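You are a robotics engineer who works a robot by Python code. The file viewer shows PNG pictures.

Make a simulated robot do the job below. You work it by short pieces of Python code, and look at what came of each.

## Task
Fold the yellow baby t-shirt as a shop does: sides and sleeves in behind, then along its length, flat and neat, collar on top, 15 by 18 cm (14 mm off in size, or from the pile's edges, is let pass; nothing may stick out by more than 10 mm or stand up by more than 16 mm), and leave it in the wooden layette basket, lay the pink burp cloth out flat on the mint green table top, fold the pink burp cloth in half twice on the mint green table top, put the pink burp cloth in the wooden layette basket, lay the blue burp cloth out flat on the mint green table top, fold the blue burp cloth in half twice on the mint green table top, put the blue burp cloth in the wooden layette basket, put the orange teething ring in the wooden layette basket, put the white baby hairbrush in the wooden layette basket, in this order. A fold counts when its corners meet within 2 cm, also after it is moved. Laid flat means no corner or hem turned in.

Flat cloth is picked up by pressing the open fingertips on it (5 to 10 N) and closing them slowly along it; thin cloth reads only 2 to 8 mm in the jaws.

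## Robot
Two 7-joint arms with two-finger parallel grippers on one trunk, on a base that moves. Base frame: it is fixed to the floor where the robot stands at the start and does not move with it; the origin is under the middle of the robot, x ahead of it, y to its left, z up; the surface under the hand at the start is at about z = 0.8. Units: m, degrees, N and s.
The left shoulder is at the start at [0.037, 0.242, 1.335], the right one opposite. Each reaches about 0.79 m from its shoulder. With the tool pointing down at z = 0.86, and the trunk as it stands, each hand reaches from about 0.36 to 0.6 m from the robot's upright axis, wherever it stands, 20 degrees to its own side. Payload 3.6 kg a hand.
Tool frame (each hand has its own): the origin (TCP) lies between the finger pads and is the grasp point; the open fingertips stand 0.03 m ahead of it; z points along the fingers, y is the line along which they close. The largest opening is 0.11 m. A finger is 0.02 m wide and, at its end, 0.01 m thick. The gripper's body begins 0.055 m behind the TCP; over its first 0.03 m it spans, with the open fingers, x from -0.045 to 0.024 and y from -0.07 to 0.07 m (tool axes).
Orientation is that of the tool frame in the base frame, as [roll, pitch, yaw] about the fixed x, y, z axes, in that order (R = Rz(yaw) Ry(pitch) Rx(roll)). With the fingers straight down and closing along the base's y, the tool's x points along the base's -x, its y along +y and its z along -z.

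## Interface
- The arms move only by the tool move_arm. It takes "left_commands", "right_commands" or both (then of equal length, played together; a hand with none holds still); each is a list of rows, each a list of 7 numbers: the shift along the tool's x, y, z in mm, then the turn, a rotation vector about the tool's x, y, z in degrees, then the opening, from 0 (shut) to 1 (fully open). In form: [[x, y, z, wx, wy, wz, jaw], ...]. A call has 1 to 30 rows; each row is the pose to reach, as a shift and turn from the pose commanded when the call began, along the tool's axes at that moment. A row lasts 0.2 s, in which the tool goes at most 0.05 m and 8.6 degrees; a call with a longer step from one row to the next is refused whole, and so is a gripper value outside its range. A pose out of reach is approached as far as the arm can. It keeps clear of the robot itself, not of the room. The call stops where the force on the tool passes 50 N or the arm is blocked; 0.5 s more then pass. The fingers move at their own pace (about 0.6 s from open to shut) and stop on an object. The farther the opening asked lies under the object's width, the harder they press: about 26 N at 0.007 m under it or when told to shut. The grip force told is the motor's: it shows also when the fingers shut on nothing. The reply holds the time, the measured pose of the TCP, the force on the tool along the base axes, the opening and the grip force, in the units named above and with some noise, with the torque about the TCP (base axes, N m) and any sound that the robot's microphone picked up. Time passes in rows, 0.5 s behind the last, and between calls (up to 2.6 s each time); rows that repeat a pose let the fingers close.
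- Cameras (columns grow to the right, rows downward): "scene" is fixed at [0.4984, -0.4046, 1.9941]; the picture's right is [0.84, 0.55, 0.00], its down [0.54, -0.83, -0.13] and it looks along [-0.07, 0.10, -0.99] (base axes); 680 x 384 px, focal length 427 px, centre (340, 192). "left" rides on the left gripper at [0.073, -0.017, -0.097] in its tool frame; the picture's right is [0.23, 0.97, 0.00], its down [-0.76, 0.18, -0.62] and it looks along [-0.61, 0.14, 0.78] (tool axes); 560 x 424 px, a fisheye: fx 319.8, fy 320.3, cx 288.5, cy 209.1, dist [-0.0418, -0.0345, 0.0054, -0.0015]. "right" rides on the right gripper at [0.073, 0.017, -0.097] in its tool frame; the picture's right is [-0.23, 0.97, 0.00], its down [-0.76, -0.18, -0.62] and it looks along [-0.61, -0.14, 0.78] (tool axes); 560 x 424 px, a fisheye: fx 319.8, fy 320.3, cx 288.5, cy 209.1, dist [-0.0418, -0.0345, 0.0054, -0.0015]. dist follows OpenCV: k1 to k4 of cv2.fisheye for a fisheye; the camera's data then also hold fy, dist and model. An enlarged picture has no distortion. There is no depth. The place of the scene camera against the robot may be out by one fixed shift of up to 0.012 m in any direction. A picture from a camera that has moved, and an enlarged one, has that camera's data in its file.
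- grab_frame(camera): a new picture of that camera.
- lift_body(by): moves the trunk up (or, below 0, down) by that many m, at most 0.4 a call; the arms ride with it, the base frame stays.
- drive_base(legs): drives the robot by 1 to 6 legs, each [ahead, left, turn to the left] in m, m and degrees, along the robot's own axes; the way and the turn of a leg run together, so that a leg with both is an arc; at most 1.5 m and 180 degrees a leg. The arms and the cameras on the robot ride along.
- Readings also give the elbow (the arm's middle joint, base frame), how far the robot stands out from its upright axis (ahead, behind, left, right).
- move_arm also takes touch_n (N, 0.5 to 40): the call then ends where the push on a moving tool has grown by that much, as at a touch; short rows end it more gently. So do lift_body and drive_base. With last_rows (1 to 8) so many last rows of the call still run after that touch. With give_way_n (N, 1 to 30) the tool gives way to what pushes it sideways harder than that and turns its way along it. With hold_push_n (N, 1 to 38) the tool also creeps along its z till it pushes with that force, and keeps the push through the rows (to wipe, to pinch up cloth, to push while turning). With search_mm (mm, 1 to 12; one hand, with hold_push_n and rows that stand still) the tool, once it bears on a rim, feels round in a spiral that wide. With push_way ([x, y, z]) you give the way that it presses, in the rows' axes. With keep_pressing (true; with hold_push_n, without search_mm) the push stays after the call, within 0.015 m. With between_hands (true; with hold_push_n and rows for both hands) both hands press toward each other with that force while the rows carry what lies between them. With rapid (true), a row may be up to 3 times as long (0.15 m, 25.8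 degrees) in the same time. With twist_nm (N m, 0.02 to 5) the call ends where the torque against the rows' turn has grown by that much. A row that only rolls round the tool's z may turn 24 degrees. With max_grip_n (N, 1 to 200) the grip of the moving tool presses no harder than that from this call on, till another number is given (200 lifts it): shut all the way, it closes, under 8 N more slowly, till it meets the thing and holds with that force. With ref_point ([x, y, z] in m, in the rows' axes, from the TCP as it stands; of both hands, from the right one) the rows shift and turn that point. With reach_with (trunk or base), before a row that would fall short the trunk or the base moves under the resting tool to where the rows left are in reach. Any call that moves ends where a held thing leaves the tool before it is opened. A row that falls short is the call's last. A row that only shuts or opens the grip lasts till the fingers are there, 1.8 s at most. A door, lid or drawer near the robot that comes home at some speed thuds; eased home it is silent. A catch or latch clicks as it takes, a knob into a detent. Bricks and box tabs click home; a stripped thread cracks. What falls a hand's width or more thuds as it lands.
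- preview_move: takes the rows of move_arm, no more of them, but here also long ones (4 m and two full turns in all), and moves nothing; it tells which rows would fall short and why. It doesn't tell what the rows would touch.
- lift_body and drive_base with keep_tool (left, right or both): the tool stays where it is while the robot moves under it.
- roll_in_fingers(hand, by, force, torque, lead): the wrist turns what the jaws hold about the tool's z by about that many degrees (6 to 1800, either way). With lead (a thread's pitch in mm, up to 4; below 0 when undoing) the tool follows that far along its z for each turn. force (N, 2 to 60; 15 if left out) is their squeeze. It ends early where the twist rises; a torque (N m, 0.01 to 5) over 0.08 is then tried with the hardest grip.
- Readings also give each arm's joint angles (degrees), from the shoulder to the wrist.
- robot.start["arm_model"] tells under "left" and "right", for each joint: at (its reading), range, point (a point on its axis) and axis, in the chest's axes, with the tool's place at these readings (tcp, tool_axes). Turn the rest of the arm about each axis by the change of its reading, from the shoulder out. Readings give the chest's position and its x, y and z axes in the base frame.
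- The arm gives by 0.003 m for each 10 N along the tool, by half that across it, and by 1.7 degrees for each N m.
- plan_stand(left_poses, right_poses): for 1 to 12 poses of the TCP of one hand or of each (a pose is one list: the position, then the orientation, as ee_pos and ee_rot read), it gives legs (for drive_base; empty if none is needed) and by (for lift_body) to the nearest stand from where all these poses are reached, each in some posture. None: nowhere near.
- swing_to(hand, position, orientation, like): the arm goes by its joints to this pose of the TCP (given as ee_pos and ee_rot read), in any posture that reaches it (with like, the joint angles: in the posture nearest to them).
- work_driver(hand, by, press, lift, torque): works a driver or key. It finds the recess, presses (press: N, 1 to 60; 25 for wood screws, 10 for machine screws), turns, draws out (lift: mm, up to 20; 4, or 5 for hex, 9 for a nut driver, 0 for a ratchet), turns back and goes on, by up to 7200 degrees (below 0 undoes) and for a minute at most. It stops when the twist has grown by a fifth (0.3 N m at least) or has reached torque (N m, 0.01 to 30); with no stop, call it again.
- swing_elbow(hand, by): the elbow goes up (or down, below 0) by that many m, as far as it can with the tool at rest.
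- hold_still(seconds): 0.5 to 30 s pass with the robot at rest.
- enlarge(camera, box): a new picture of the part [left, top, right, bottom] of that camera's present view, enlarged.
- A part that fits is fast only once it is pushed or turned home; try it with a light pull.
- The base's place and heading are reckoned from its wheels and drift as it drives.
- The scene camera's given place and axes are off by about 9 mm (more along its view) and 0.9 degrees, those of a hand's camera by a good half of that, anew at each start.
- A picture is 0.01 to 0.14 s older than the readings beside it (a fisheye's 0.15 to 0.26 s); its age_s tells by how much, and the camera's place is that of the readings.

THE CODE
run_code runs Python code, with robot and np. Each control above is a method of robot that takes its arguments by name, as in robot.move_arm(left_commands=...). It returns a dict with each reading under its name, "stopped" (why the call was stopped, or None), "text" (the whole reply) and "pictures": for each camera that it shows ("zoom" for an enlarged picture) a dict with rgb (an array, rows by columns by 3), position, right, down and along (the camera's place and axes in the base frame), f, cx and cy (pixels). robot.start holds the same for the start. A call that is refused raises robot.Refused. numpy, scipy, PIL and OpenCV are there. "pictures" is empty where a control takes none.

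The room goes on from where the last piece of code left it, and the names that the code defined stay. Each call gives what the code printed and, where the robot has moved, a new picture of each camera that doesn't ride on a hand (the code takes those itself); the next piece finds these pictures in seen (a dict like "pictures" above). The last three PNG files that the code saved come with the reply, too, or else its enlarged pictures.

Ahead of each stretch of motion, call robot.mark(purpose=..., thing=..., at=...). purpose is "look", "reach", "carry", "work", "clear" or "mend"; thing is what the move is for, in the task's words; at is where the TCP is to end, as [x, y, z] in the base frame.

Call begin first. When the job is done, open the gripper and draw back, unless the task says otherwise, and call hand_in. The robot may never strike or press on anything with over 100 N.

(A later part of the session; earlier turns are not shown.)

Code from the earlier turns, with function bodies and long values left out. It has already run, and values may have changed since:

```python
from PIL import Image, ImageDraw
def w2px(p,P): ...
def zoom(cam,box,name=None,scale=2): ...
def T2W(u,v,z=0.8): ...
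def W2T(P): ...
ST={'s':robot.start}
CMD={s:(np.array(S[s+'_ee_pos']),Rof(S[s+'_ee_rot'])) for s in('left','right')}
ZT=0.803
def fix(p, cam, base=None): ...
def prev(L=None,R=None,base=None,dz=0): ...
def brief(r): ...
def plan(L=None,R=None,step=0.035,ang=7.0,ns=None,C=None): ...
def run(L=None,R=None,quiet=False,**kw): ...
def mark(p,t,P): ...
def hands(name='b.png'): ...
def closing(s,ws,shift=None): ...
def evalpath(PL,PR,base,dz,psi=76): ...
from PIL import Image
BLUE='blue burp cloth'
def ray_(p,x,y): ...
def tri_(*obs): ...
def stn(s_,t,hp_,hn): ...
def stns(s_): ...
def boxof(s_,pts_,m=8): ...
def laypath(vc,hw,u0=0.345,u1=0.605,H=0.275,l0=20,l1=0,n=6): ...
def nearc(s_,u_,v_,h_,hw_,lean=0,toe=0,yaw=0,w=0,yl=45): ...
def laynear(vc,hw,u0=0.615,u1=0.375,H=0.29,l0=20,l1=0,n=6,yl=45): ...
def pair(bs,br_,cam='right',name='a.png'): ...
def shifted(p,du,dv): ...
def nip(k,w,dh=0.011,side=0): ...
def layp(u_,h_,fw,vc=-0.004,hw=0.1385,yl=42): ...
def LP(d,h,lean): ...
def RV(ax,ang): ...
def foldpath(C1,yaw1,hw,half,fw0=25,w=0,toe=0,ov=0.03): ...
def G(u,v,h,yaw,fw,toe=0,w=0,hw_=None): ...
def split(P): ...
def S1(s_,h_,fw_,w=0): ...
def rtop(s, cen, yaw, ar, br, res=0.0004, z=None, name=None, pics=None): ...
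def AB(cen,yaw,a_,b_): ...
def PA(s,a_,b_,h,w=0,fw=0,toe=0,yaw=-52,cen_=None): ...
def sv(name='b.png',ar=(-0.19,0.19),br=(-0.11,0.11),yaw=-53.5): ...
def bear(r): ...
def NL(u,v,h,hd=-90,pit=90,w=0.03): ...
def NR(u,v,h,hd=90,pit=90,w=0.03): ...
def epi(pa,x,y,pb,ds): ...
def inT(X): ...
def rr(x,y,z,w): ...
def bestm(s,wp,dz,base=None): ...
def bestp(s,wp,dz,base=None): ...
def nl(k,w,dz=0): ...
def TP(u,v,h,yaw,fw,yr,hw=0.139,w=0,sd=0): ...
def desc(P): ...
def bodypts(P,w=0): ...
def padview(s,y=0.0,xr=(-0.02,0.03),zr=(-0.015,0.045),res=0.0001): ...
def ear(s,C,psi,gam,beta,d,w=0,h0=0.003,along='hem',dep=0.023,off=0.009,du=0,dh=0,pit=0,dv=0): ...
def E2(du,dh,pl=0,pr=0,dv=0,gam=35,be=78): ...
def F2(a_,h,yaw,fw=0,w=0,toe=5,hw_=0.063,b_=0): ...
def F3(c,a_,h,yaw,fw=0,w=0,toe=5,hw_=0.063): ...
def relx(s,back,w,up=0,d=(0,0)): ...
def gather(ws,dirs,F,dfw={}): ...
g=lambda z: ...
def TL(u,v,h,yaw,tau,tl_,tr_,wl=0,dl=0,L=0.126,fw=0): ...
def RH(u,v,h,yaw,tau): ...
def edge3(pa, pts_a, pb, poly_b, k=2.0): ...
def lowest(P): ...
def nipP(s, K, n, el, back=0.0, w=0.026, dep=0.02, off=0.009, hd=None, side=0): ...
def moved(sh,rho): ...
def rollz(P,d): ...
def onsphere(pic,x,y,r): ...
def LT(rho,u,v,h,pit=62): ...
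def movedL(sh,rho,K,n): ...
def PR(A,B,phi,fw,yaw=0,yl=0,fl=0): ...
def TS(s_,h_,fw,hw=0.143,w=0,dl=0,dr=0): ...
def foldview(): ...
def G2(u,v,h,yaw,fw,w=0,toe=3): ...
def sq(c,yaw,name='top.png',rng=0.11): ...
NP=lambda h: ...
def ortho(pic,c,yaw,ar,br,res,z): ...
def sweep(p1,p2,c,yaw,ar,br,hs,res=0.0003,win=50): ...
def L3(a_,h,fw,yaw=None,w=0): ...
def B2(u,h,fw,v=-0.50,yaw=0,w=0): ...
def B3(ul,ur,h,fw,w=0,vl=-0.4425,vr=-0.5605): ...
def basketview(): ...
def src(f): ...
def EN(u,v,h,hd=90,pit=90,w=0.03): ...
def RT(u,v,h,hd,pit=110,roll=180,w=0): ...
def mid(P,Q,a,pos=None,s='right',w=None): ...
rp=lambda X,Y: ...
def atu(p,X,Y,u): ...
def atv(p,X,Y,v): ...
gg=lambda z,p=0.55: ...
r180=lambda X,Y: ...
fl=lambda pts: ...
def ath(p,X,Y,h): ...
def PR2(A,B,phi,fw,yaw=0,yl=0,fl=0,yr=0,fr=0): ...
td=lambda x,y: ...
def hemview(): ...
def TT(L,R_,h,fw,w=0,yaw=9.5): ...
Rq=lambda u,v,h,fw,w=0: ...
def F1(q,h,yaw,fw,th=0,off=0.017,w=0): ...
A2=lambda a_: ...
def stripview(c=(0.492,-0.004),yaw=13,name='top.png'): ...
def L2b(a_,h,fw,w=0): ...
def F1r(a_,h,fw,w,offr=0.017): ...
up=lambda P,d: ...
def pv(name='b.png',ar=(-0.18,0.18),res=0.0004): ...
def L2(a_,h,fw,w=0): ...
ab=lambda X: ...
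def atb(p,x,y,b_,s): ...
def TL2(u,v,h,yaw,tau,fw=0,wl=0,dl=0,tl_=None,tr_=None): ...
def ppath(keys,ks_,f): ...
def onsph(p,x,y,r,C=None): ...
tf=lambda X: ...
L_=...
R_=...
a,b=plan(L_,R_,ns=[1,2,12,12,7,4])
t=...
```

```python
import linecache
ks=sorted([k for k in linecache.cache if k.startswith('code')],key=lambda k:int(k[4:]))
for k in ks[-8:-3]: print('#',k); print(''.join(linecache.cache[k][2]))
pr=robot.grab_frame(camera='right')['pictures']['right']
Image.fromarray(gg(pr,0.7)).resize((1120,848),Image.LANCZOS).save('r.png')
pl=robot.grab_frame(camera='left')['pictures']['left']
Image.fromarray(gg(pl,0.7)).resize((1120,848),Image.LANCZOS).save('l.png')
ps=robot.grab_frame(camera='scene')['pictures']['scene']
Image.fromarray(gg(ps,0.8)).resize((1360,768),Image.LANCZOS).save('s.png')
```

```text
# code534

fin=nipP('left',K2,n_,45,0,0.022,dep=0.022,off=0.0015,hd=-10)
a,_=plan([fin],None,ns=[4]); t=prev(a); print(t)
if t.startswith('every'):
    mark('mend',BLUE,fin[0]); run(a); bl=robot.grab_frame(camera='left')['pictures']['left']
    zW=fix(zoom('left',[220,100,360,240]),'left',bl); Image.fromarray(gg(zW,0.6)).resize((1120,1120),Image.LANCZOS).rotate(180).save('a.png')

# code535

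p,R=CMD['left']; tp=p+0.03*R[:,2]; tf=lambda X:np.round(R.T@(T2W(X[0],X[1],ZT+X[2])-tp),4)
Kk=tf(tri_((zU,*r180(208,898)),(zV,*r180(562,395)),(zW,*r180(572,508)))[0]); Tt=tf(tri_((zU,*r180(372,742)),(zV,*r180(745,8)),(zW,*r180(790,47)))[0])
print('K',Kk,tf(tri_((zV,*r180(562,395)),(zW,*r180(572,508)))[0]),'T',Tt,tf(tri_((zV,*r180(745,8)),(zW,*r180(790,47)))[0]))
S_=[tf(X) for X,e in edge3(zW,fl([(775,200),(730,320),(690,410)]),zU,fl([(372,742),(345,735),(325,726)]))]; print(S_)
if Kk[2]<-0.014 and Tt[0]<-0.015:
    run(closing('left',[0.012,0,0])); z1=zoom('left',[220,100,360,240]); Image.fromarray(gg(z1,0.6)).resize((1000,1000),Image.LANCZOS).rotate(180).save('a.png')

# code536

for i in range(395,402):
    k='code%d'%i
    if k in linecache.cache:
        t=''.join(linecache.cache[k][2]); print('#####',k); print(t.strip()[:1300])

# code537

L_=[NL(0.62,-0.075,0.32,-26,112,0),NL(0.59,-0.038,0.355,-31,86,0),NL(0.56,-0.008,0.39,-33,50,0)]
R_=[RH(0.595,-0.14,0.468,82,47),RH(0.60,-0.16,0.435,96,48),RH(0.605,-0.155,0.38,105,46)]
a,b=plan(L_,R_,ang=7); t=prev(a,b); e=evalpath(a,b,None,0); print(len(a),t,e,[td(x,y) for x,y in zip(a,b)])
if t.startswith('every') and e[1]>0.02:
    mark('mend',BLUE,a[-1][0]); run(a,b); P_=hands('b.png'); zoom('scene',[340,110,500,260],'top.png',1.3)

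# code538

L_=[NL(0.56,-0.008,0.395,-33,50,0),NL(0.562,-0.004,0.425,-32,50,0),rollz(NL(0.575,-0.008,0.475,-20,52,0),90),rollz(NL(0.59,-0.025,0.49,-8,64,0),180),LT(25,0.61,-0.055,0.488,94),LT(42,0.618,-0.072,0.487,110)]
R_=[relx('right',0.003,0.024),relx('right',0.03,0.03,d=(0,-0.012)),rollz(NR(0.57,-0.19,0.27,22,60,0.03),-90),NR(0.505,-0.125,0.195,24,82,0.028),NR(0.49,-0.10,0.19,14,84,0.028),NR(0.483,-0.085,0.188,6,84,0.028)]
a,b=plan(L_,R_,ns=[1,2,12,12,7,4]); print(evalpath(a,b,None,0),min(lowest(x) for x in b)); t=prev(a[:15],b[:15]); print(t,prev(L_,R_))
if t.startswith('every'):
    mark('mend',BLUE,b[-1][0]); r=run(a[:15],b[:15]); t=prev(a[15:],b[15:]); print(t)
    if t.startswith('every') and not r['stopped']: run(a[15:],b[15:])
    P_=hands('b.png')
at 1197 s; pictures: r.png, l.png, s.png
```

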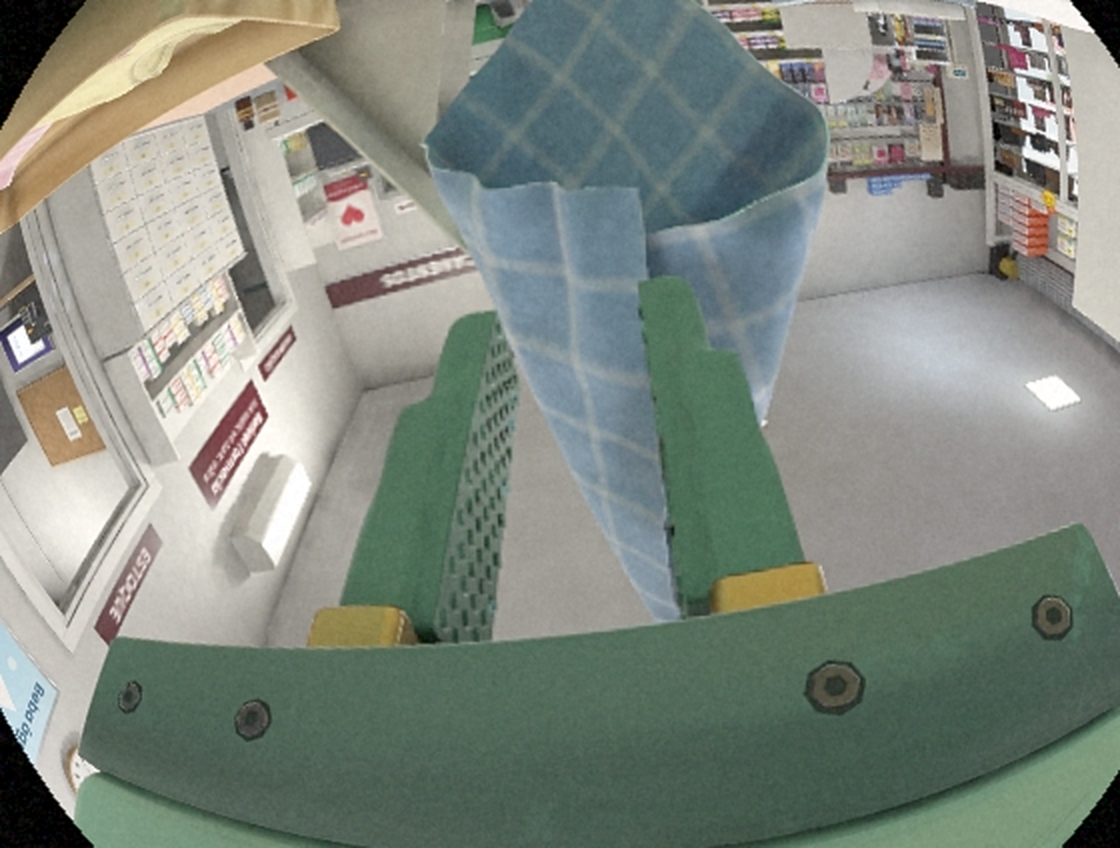

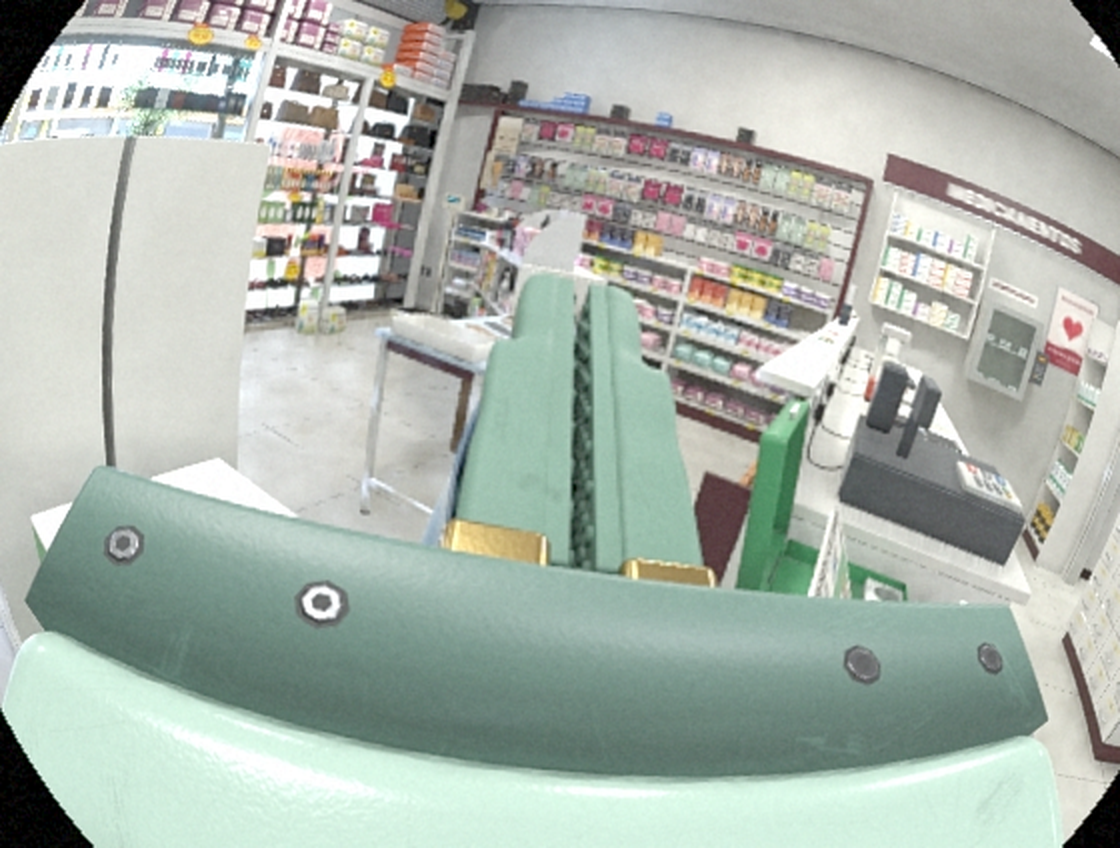

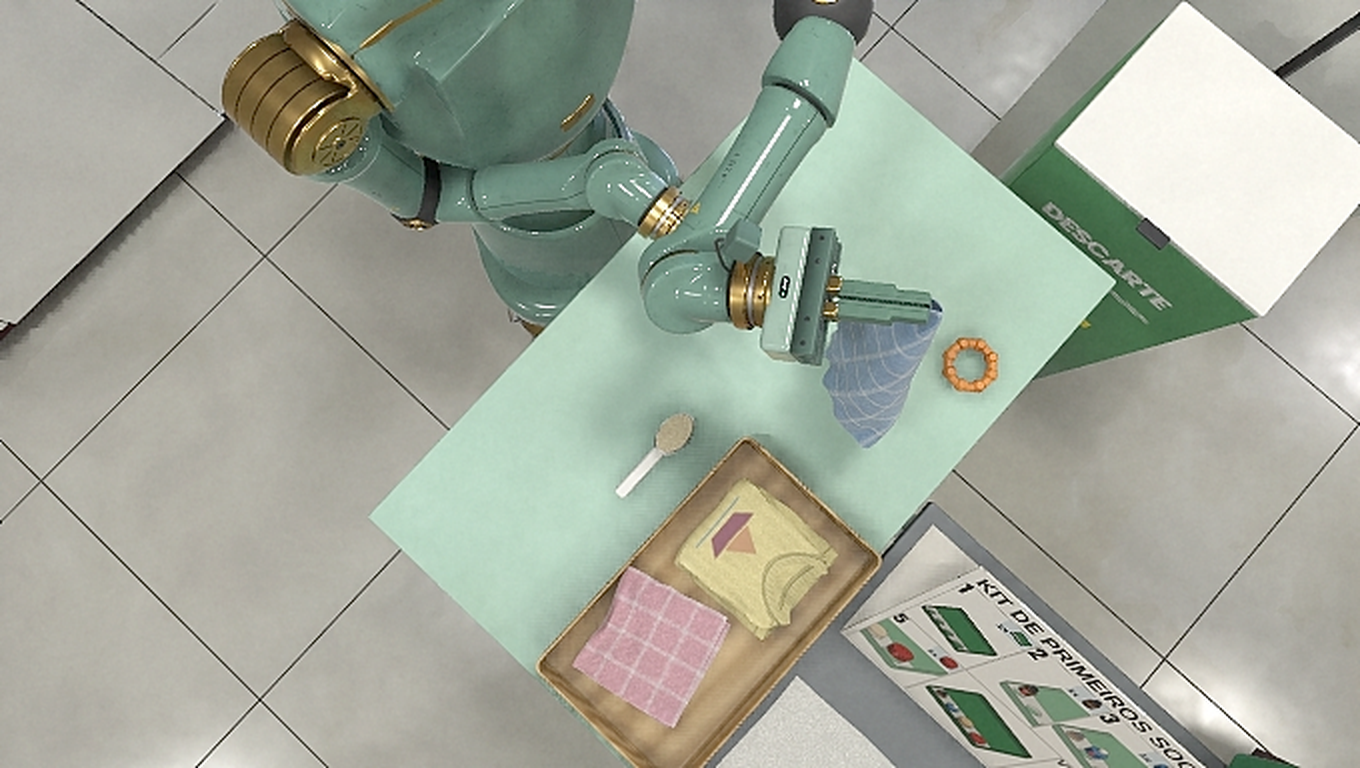

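```python
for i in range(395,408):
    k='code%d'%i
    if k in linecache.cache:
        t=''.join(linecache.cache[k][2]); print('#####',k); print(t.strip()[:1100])
br=robot.grab_frame(camera='right')['pictures']['right']
zA=fix(zoom('right',[200,0,430,230]),'right',br); Image.fromarray(gg(zA,0.6)).resize((1120,1120),Image.LANCZOS).rotate(180).save('a.png')
print(zA['rgb'].shape)
zS=zoom('scene',[390,130,490,230],'top.png',1.6); print(zS['rgb'].shape)
```

```text
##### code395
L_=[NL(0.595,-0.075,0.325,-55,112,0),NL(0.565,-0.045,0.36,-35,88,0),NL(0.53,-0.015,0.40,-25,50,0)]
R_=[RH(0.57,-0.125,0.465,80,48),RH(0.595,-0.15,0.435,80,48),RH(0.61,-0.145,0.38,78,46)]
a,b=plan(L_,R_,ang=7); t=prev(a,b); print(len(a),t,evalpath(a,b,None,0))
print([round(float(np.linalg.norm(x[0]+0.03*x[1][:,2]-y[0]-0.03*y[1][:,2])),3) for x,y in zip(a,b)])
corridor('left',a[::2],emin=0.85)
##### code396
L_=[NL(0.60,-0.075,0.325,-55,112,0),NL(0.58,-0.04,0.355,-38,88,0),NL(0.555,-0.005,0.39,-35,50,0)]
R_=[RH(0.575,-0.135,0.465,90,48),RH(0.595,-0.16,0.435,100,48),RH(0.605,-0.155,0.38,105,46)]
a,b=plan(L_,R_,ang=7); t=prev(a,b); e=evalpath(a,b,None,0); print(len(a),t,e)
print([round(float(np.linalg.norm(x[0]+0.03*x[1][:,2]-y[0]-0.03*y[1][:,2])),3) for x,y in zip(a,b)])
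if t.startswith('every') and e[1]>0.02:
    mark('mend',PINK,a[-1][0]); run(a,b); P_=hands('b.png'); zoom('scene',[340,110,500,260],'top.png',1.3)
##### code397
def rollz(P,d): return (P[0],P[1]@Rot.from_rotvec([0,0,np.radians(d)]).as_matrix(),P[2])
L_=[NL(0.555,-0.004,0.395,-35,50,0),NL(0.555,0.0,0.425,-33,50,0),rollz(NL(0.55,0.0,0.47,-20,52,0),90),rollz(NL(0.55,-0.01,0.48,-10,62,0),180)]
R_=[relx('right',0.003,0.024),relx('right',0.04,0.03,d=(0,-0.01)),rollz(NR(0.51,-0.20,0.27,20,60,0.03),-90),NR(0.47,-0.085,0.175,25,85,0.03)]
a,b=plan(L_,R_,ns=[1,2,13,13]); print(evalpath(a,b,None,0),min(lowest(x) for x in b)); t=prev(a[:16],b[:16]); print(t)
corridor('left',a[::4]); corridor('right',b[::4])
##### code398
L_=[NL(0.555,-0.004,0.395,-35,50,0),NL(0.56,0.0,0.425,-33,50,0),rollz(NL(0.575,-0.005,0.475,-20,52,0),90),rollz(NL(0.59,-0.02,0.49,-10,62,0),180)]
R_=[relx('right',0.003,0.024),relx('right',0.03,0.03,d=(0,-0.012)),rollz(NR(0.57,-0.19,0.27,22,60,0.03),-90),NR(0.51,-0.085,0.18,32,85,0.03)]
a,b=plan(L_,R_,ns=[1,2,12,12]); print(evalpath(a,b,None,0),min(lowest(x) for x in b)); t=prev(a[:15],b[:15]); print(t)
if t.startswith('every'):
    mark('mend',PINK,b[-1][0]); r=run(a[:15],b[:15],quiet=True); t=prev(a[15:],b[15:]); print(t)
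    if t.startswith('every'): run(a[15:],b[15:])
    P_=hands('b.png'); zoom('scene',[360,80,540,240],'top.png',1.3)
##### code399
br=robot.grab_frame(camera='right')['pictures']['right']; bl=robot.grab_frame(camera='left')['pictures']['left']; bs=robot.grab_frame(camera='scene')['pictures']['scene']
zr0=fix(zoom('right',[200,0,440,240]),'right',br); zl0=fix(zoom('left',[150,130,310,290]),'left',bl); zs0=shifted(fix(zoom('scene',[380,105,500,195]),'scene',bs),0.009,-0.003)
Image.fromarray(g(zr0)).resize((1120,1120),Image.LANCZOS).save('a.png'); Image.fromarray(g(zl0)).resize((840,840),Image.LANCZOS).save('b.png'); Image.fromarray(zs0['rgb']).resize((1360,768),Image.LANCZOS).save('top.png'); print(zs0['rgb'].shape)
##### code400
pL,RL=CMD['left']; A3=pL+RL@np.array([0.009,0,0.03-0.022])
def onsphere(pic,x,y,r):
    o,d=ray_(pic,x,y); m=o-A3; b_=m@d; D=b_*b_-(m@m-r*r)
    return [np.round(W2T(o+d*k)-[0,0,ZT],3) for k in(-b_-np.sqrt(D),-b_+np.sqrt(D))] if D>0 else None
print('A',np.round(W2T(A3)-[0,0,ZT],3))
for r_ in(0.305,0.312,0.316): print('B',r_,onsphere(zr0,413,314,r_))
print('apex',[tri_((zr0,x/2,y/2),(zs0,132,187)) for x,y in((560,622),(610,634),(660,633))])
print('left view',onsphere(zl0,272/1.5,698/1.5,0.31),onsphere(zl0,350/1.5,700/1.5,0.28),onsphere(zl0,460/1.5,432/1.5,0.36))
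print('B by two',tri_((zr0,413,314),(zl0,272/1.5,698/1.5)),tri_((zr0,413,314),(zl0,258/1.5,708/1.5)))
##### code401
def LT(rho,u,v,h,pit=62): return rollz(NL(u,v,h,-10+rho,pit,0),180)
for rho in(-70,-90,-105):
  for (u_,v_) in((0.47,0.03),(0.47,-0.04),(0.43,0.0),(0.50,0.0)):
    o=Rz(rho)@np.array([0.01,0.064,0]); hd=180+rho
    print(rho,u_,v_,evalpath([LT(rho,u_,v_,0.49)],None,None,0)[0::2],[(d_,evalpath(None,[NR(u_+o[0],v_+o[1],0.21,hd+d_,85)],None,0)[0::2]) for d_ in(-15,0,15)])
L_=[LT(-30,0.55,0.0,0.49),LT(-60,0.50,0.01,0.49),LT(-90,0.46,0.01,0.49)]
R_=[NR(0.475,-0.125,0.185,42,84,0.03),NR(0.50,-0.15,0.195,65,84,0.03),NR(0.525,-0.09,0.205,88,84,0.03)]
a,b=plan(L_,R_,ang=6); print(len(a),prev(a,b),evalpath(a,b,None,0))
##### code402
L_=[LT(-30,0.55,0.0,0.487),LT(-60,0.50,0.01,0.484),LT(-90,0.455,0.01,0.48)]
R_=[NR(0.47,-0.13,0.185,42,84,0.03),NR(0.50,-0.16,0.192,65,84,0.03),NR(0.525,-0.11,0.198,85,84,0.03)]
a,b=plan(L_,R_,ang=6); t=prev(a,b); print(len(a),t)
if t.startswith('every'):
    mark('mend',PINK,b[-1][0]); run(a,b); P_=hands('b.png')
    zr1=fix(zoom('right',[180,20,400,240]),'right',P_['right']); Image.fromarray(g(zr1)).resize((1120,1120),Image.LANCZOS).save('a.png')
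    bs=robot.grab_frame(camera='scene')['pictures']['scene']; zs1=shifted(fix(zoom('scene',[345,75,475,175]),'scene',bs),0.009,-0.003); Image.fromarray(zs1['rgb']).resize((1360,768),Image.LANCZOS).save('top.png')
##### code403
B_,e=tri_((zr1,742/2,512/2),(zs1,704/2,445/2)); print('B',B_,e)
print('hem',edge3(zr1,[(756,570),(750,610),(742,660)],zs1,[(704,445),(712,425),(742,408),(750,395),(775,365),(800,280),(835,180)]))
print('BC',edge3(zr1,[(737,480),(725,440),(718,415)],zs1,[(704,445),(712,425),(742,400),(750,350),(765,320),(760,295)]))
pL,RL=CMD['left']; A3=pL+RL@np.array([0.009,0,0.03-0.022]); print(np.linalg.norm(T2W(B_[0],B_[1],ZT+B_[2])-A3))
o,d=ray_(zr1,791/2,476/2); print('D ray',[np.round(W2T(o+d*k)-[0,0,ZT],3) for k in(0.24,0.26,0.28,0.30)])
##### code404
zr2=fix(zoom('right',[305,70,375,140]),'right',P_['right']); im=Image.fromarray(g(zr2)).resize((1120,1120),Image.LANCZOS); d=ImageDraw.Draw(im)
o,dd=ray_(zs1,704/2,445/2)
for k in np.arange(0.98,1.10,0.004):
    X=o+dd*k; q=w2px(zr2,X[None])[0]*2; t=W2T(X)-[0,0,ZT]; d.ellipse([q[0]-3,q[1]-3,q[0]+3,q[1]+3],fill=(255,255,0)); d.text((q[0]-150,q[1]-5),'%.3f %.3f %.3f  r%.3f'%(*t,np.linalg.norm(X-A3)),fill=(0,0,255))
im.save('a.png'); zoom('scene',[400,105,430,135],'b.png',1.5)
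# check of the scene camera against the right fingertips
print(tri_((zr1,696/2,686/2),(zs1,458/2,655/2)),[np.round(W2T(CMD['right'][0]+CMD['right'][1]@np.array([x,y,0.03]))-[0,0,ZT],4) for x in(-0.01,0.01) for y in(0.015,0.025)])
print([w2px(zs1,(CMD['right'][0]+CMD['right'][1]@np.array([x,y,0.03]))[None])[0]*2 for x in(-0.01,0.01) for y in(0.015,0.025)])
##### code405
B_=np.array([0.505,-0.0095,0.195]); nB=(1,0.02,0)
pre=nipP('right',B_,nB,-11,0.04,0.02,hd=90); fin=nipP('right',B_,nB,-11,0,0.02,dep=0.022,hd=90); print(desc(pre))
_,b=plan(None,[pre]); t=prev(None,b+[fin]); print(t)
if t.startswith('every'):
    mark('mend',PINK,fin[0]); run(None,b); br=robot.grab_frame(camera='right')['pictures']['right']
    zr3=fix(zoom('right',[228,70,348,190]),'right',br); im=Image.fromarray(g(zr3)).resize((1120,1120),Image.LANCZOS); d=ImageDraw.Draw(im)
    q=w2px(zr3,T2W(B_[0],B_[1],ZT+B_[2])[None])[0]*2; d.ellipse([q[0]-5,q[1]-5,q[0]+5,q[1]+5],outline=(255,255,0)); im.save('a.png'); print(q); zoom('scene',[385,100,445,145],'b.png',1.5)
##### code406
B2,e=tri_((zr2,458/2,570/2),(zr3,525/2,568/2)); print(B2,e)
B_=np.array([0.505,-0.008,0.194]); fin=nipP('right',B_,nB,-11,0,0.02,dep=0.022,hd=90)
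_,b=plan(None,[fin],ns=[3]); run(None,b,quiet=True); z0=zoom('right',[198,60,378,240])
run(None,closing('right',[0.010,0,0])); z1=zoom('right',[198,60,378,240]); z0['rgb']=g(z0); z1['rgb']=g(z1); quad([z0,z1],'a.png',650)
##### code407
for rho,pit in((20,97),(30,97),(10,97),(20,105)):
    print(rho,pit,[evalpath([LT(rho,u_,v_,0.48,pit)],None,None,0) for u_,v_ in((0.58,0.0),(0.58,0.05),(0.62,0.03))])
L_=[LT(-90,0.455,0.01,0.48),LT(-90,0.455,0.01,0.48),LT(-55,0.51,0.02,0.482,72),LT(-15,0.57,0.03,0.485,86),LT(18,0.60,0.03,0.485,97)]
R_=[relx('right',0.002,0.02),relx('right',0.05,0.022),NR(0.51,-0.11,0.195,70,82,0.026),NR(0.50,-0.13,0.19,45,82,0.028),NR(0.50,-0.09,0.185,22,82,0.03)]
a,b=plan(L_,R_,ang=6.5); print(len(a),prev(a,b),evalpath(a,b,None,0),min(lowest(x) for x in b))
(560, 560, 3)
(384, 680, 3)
at 1197 s; pictures: a.png, top.png
```

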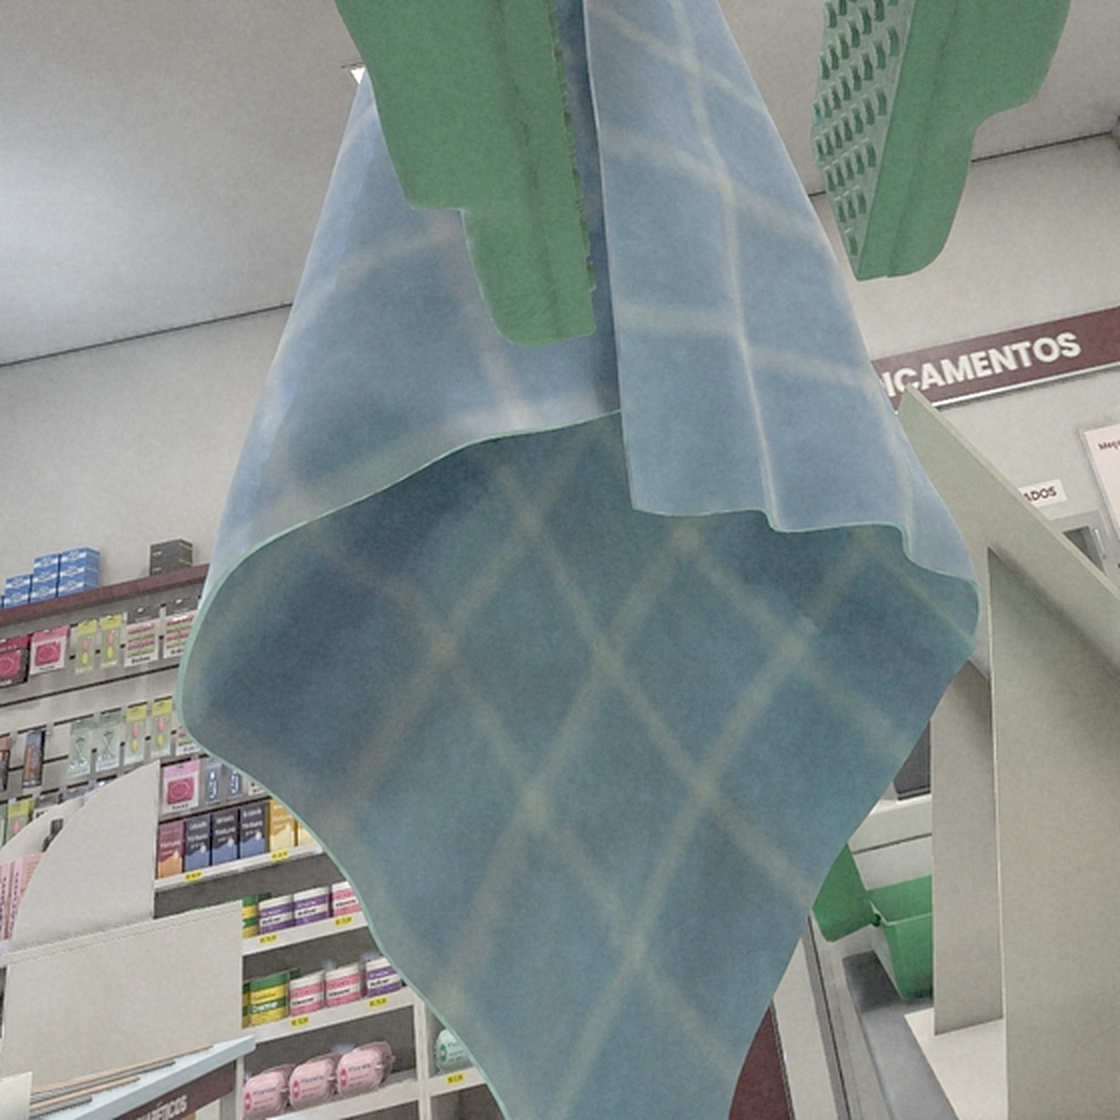

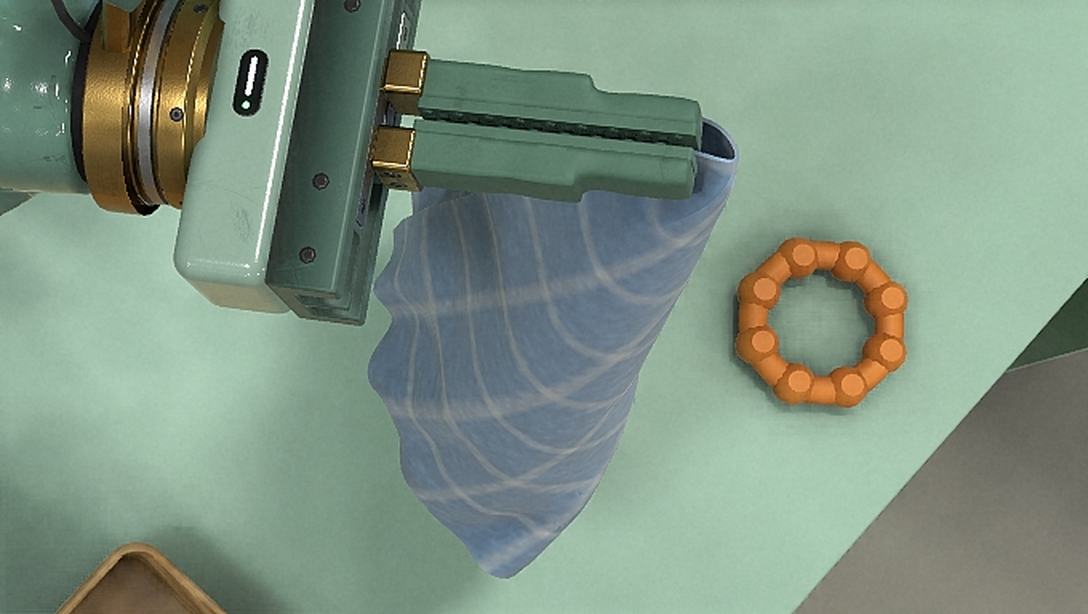

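```python
bs=robot.grab_frame(camera='scene')['pictures']['scene']
zB=shifted(fix(zoom('scene',[400,150,450,200]),'scene',bs),0.004,-0.003); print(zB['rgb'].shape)
Image.fromarray(gg(zB,0.9)).resize((1360,768),Image.LANCZOS).save('top.png')
pL,RL=CMD['left']; A3=pL+RL@np.array([0.002,0,0.03-0.018]); print('A',np.round(W2T(A3)-[0,0,ZT],3))
def onsphere(pic,x,y,r):
    o,d=ray_(pic,x,y); m=o-A3; b_=m@d; D=b_*b_-(m@m-r*r)
    return [np.round(W2T(o+d*k)-[0,0,ZT],3) for k in(-b_-np.sqrt(D),-b_+np.sqrt(D))] if D>0 else None
for r_ in(0.305,0.312,0.316): print(r_,onsphere(zA,*r180(633,508),r_))
print(src(edge3))
```

```text
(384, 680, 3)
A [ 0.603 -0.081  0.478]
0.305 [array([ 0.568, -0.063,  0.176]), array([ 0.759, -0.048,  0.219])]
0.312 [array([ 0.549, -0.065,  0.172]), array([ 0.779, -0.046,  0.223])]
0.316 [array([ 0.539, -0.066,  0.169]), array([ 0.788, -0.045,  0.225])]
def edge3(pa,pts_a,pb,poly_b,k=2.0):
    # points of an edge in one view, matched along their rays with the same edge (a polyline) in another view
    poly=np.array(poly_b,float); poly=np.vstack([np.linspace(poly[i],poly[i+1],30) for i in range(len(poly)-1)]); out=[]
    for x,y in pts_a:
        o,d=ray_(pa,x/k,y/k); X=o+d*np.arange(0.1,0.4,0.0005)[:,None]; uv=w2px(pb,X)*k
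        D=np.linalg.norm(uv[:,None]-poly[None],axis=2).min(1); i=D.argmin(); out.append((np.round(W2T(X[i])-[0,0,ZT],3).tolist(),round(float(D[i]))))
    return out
at 1197 s; pictures: top.png
```

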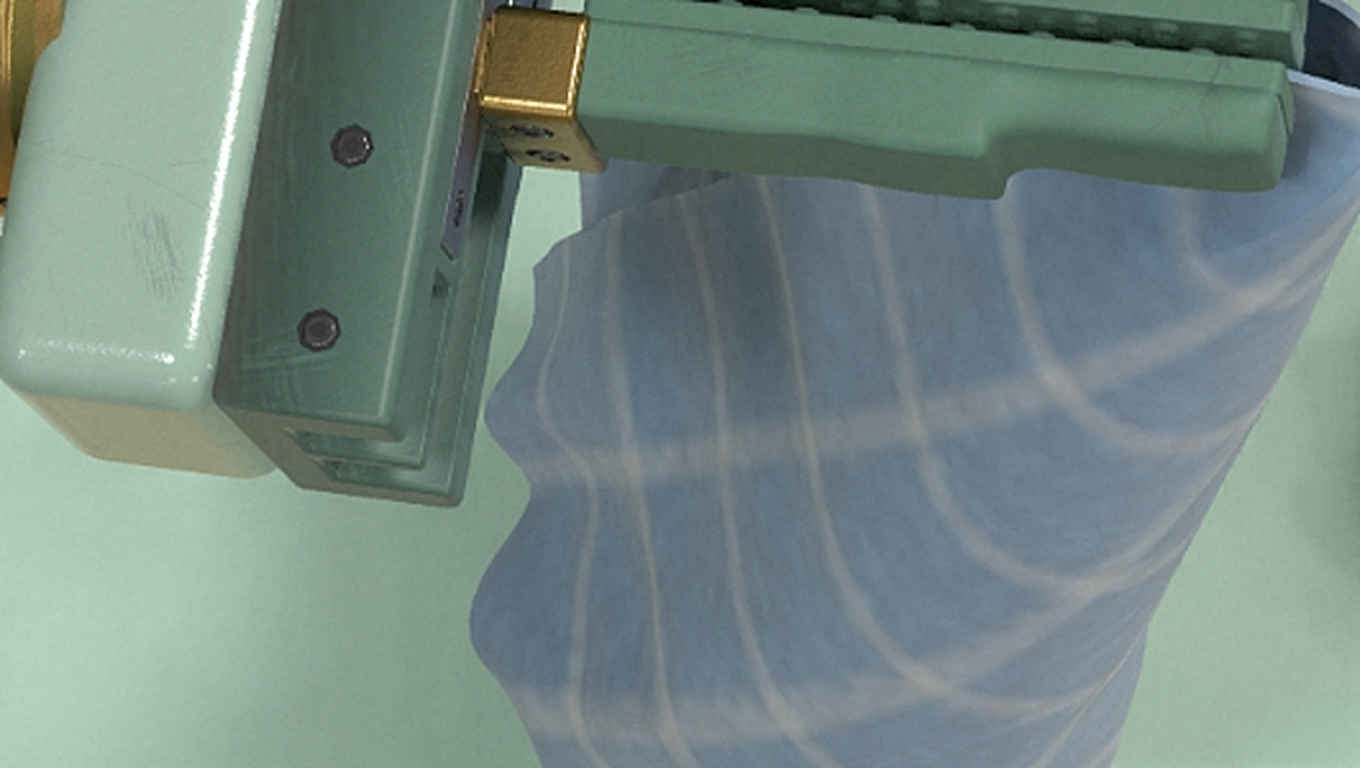

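```python
B_,e=tri_((zA,*r180(633,508)),(zB,533/2,267/2)); print('B',B_,e,np.linalg.norm(T2W(B_[0],B_[1],ZT+B_[2])-A3))
print('stripe1',tri_((zA,*r180(772,527)),(zB,518/2,472/2)))
print('stripe2',tri_((zA,*r180(907,555)),(zB,520/2,715/2)))
print('low',edge3(zA,fl([(670,514),(710,512),(755,510),(800,530),(850,527),(895,525)]),zB,[(533,267),(535,320),(487,400),(495,440),(530,490),(490,570),(472,610),(480,660),(520,715)]))
print('hem',edge3(zA,fl([(622,410),(613,310),(606,220),(598,130)]),zB,[(533,267),(553,245),(620,212),(680,195),(740,178)]))
for k in(0.17,0.19,0.21,0.23,0.25):
    o,d=ray_(zA,*r180(620,410)); o2,d2=ray_(zA,*r180(500,435)); print(np.round(W2T(o+d*k)-[0,0,ZT],3),np.round(W2T(o2+d2*k)-[0,0,ZT],3),[round(float(np.linalg.norm(o_+d_*k-A3)),3) for o_,d_ in((o,d),(o2,d2))])
print(np.round(W2T(o)-[0,0,ZT],3))
print('other lobe edge',edge3(zA,fl([(610,412),(560,425),(500,435),(450,452),(400,480)]),zB,[(583,228),(580,165),(585,60)]))
```

```text
B [ 0.5695 -0.0633  0.1761] 0.0 0.30468336979698707
stripe1 (array([ 0.5892, -0.0875,  0.1711]), np.float64(0.0004))
stripe2 (array([ 0.6151, -0.1143,  0.1642]), np.float64(0.0005))
low [([0.575, -0.069, 0.175], 2), ([0.577, -0.076, 0.174], 1), ([0.58, -0.084, 0.173], 1), ([0.594, -0.092, 0.17], 1), ([0.596, -0.102, 0.169], 1), ([0.602, -0.111, 0.168], 1)]
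hem [([0.569, -0.064, 0.194], 1), ([0.57, -0.066, 0.213], 2), ([0.571, -0.068, 0.233], 1), ([0.572, -0.07, 0.255], 1)]
[ 0.518 -0.068  0.178] [ 0.516 -0.051  0.178] [0.313, 0.315]
[ 0.537 -0.067  0.184] [ 0.534 -0.048  0.183] [0.302, 0.305]
[ 0.556 -0.065  0.19 ] [ 0.553 -0.045  0.189] [0.293, 0.296]
[ 0.575 -0.064  0.195] [ 0.572 -0.041  0.195] [0.285, 0.288]
[ 0.594 -0.062  0.201] [ 0.591 -0.038  0.201] [0.278, 0.281]
[ 0.356 -0.081  0.128]
other lobe edge [([0.571, -0.062, 0.194], 25), ([0.567, -0.053, 0.193], 1), ([0.559, -0.044, 0.191], 1), ([0.554, -0.036, 0.189], 6), ([0.551, -0.028, 0.185], 54)]
at 1197 s; pictures: none, as the robot has not moved
```

```python
print(src(evalpath)); print(src(NL)); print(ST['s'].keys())
for rho in(42,52,62,72):
    print('L',rho,[(u_,v_,evalpath([LT(rho,u_,v_,0.487,p_)],None,None,0)[0::2]) for u_,v_,p_ in((0.618,-0.072,110),(0.618,-0.072,120),(0.60,0.0,110),(0.58,-0.12,110))])
for hd in(0,-10,-20,-30,-40):
    print('R',hd,[(u_,v_,evalpath(None,[NR(u_,v_,0.185,hd,82)],None,0)[0::2]) for u_,v_ in((0.585,-0.075),(0.585,-0.14),(0.62,-0.10),(0.57,0.0))])
```

```text
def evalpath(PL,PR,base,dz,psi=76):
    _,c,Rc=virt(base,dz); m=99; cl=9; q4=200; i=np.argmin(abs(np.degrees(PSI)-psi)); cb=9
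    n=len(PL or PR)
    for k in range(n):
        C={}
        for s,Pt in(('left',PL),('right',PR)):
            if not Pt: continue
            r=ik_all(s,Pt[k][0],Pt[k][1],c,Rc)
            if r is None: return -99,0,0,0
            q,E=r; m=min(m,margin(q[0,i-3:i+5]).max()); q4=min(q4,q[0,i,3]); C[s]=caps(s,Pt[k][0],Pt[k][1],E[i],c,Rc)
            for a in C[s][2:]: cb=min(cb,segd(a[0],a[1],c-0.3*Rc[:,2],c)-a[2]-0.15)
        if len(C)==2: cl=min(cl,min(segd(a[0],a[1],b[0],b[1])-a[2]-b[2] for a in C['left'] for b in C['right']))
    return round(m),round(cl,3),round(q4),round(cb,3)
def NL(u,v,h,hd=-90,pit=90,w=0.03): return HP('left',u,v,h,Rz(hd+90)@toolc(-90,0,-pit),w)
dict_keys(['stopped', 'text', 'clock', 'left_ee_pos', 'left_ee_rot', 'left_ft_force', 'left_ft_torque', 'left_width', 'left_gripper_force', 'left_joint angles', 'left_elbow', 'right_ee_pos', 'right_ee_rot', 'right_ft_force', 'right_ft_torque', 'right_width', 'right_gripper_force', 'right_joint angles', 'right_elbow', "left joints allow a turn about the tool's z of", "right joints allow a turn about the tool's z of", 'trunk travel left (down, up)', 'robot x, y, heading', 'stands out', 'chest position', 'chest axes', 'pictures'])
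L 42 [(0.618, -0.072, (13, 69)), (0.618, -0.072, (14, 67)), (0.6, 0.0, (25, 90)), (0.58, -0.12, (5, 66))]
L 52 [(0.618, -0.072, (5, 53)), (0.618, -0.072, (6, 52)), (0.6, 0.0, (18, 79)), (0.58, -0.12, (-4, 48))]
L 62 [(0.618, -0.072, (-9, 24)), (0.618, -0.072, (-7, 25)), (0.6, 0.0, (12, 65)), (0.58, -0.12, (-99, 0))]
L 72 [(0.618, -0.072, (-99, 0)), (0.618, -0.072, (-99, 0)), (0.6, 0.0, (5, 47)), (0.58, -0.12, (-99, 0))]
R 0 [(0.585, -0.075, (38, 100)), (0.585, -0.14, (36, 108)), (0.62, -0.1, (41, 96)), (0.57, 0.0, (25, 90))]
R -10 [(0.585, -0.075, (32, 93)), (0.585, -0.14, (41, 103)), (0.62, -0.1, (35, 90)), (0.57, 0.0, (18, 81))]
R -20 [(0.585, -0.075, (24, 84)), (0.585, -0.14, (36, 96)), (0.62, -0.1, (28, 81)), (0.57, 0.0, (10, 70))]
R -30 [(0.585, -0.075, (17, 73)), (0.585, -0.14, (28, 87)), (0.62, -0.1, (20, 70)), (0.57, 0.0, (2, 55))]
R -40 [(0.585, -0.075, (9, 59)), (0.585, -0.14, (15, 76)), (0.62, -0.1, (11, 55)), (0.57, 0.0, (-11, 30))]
at 1197 s; pictures: none, as the robot has not moved
```

```python
hd_=-28; nB=(np.sin(np.radians(-hd_)),np.cos(np.radians(hd_)),0)
pre=nipP('right',B_,nB,-1,0.052,0.02,dep=0.022,off=0.004,hd=hd_,side=-0.0045); fin=nipP('right',B_,nB,-1,0,0.02,dep=0.022,off=0.004,hd=hd_,side=-0.0045)
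print(desc(pre),desc(fin),lowest(pre))
mid=NR(0.512,-0.058,0.183,-13,87,0.024)
_,b=plan(None,[mid,pre],ang=6,step=0.02); t=prev(None,b+[fin]); print(len(b),t,evalpath([CMD['left']+(0,)]*(len(b)+1),b+[fin],None,0))
if t.startswith('every'):
    mark('mend',BLUE,fin[0]); run(None,b)
```

```text
(array([ 0.541 , -0.0532,  0.1806]), array([-0.02,  0.01, -1.  ]), array([ 0.88, -0.47, -0.02])) (array([ 0.5869, -0.0776,  0.1797]), array([-0.02,  0.01, -1.  ]), array([ 0.88, -0.47, -0.02])) 0.083
7 every row is in reach (13, np.float64(0.065), 69, np.float64(0.044))
t 1201.0 stopped: None
 left: tip uvh [ 0.6184 -0.0722  0.4824] F [-0.2, 0.7, -1.2] w 0.0017 g 25.9 q [ 100  -10  -94   69   43 -145  -36] elbow [0.36 0.09 1.23]
 right: tip uvh [ 0.5416 -0.0519  0.1797] F [-3.5, -0.5, -0.3] w 0.0214 g 0.2 q [  39  -12  -66   76  -26 -118  120] elbow [ 0.23 -0.21  0.96]
 base [-0.005 -0.062] 0.1 chest z 1.2149
  ["right joints allow a turn about the tool's z of: [20.0, -350.0]"]
at 1201 s; pictures: scene
```

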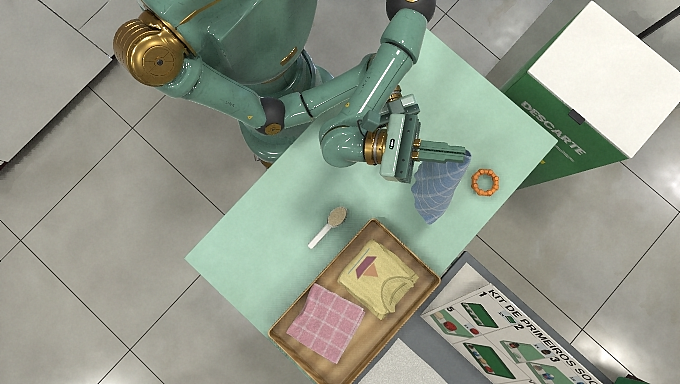

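```python
br=robot.grab_frame(camera='right')['pictures']['right']
zC=fix(zoom('right',[218,60,358,200]),'right',br); im=Image.fromarray(gg(zC,0.6)).resize((1120,1120),Image.LANCZOS); d=ImageDraw.Draw(im)
for X in (B_,(0.5892,-0.0875,0.1711)):
    q=w2px(zC,T2W(X[0],X[1],ZT+X[2])[None])[0]*2; d.ellipse([q[0]-5,q[1]-5,q[0]+5,q[1]+5],outline=(255,255,0)); print(1120-q)
im.rotate(180).save('a.png')
bs=robot.grab_frame(camera='scene')['pictures']['scene']
zD=shifted(fix(zoom('scene',[400,150,450,200]),'scene',bs),0.004,-0.003)
Image.fromarray(gg(zD,0.9)).resize((1360,768),Image.LANCZOS).save('top.png')
```

```text
[521.9551 518.2942]
[686.899  695.9946]
at 1201 s; pictures: a.png, top.png
```

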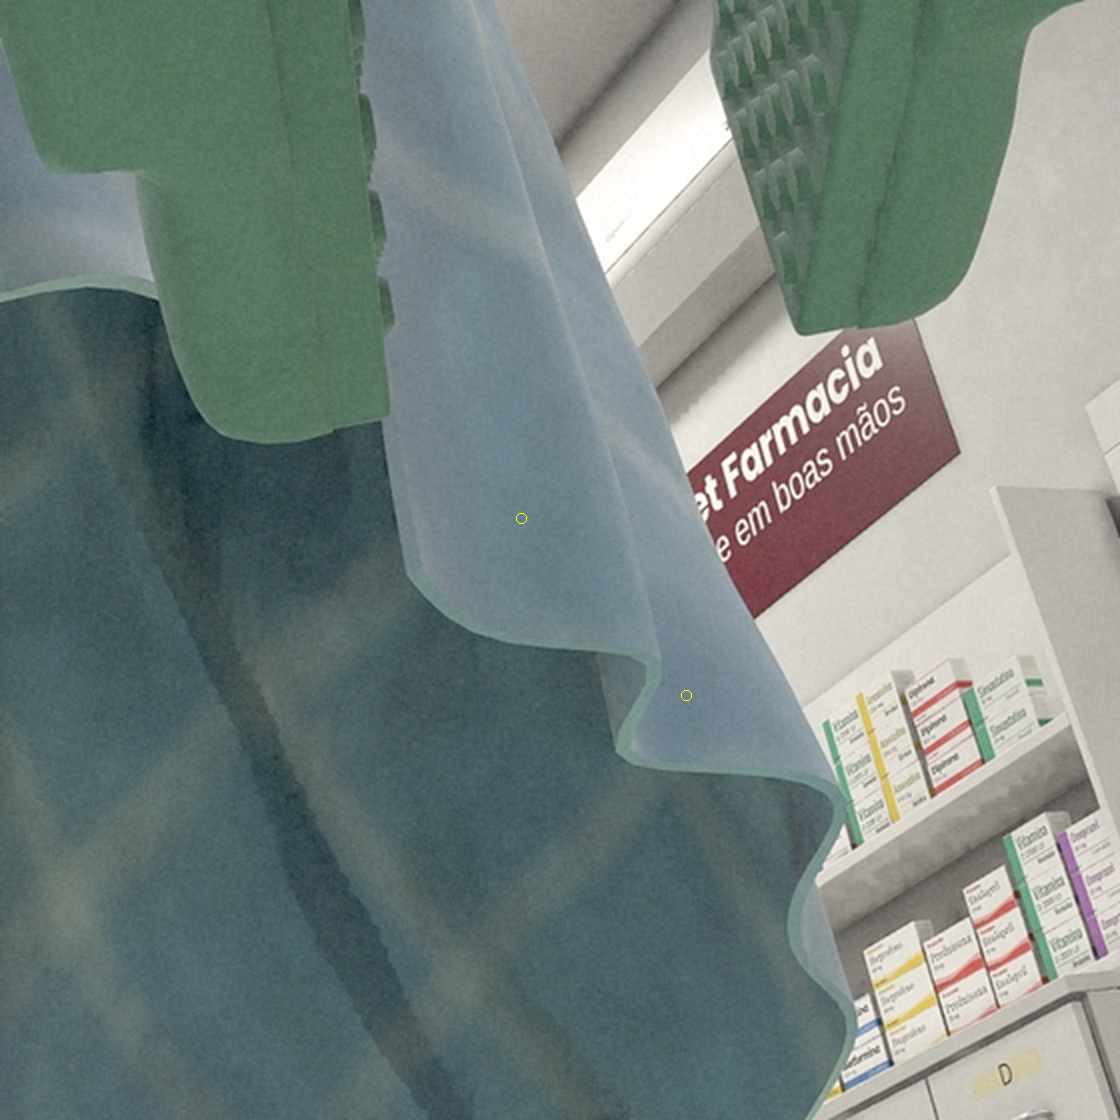

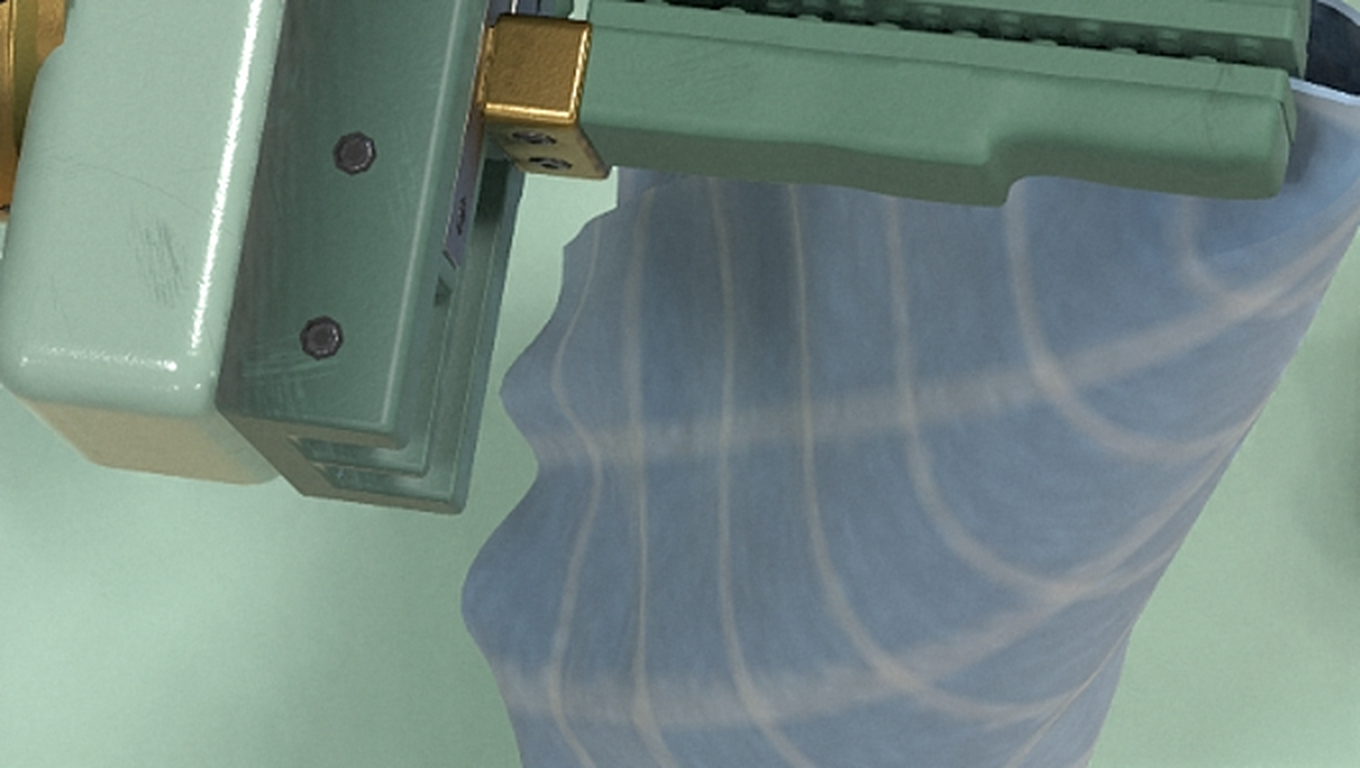

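```python
print(tri_((zC,*r180(410,572)),(zD,565/2,247/2)),tri_((zC,*r180(625,750)),(zD,535/2,455/2)))
br=robot.grab_frame(camera='right')['pictures']['right']
zC2=fix(zoom('right',[218,60,358,200]),'right',br); Image.fromarray(gg(zC2,0.6)).resize((1120,1120),Image.LANCZOS).rotate(180).save('a.png')
bs=robot.grab_frame(camera='scene')['pictures']['scene']
zD2=shifted(fix(zoom('scene',[400,150,450,200]),'scene',bs),0.004,-0.003)
Image.fromarray(gg(zD2,0.9)).resize((1360,768),Image.LANCZOS).save('top.png')
```

```text
(array([ 0.5715, -0.0559,  0.173 ]), np.float64(0.0009)) (array([ 0.59  , -0.0823,  0.1673]), np.float64(0.001))
at 1201 s; pictures: a.png, top.png
```

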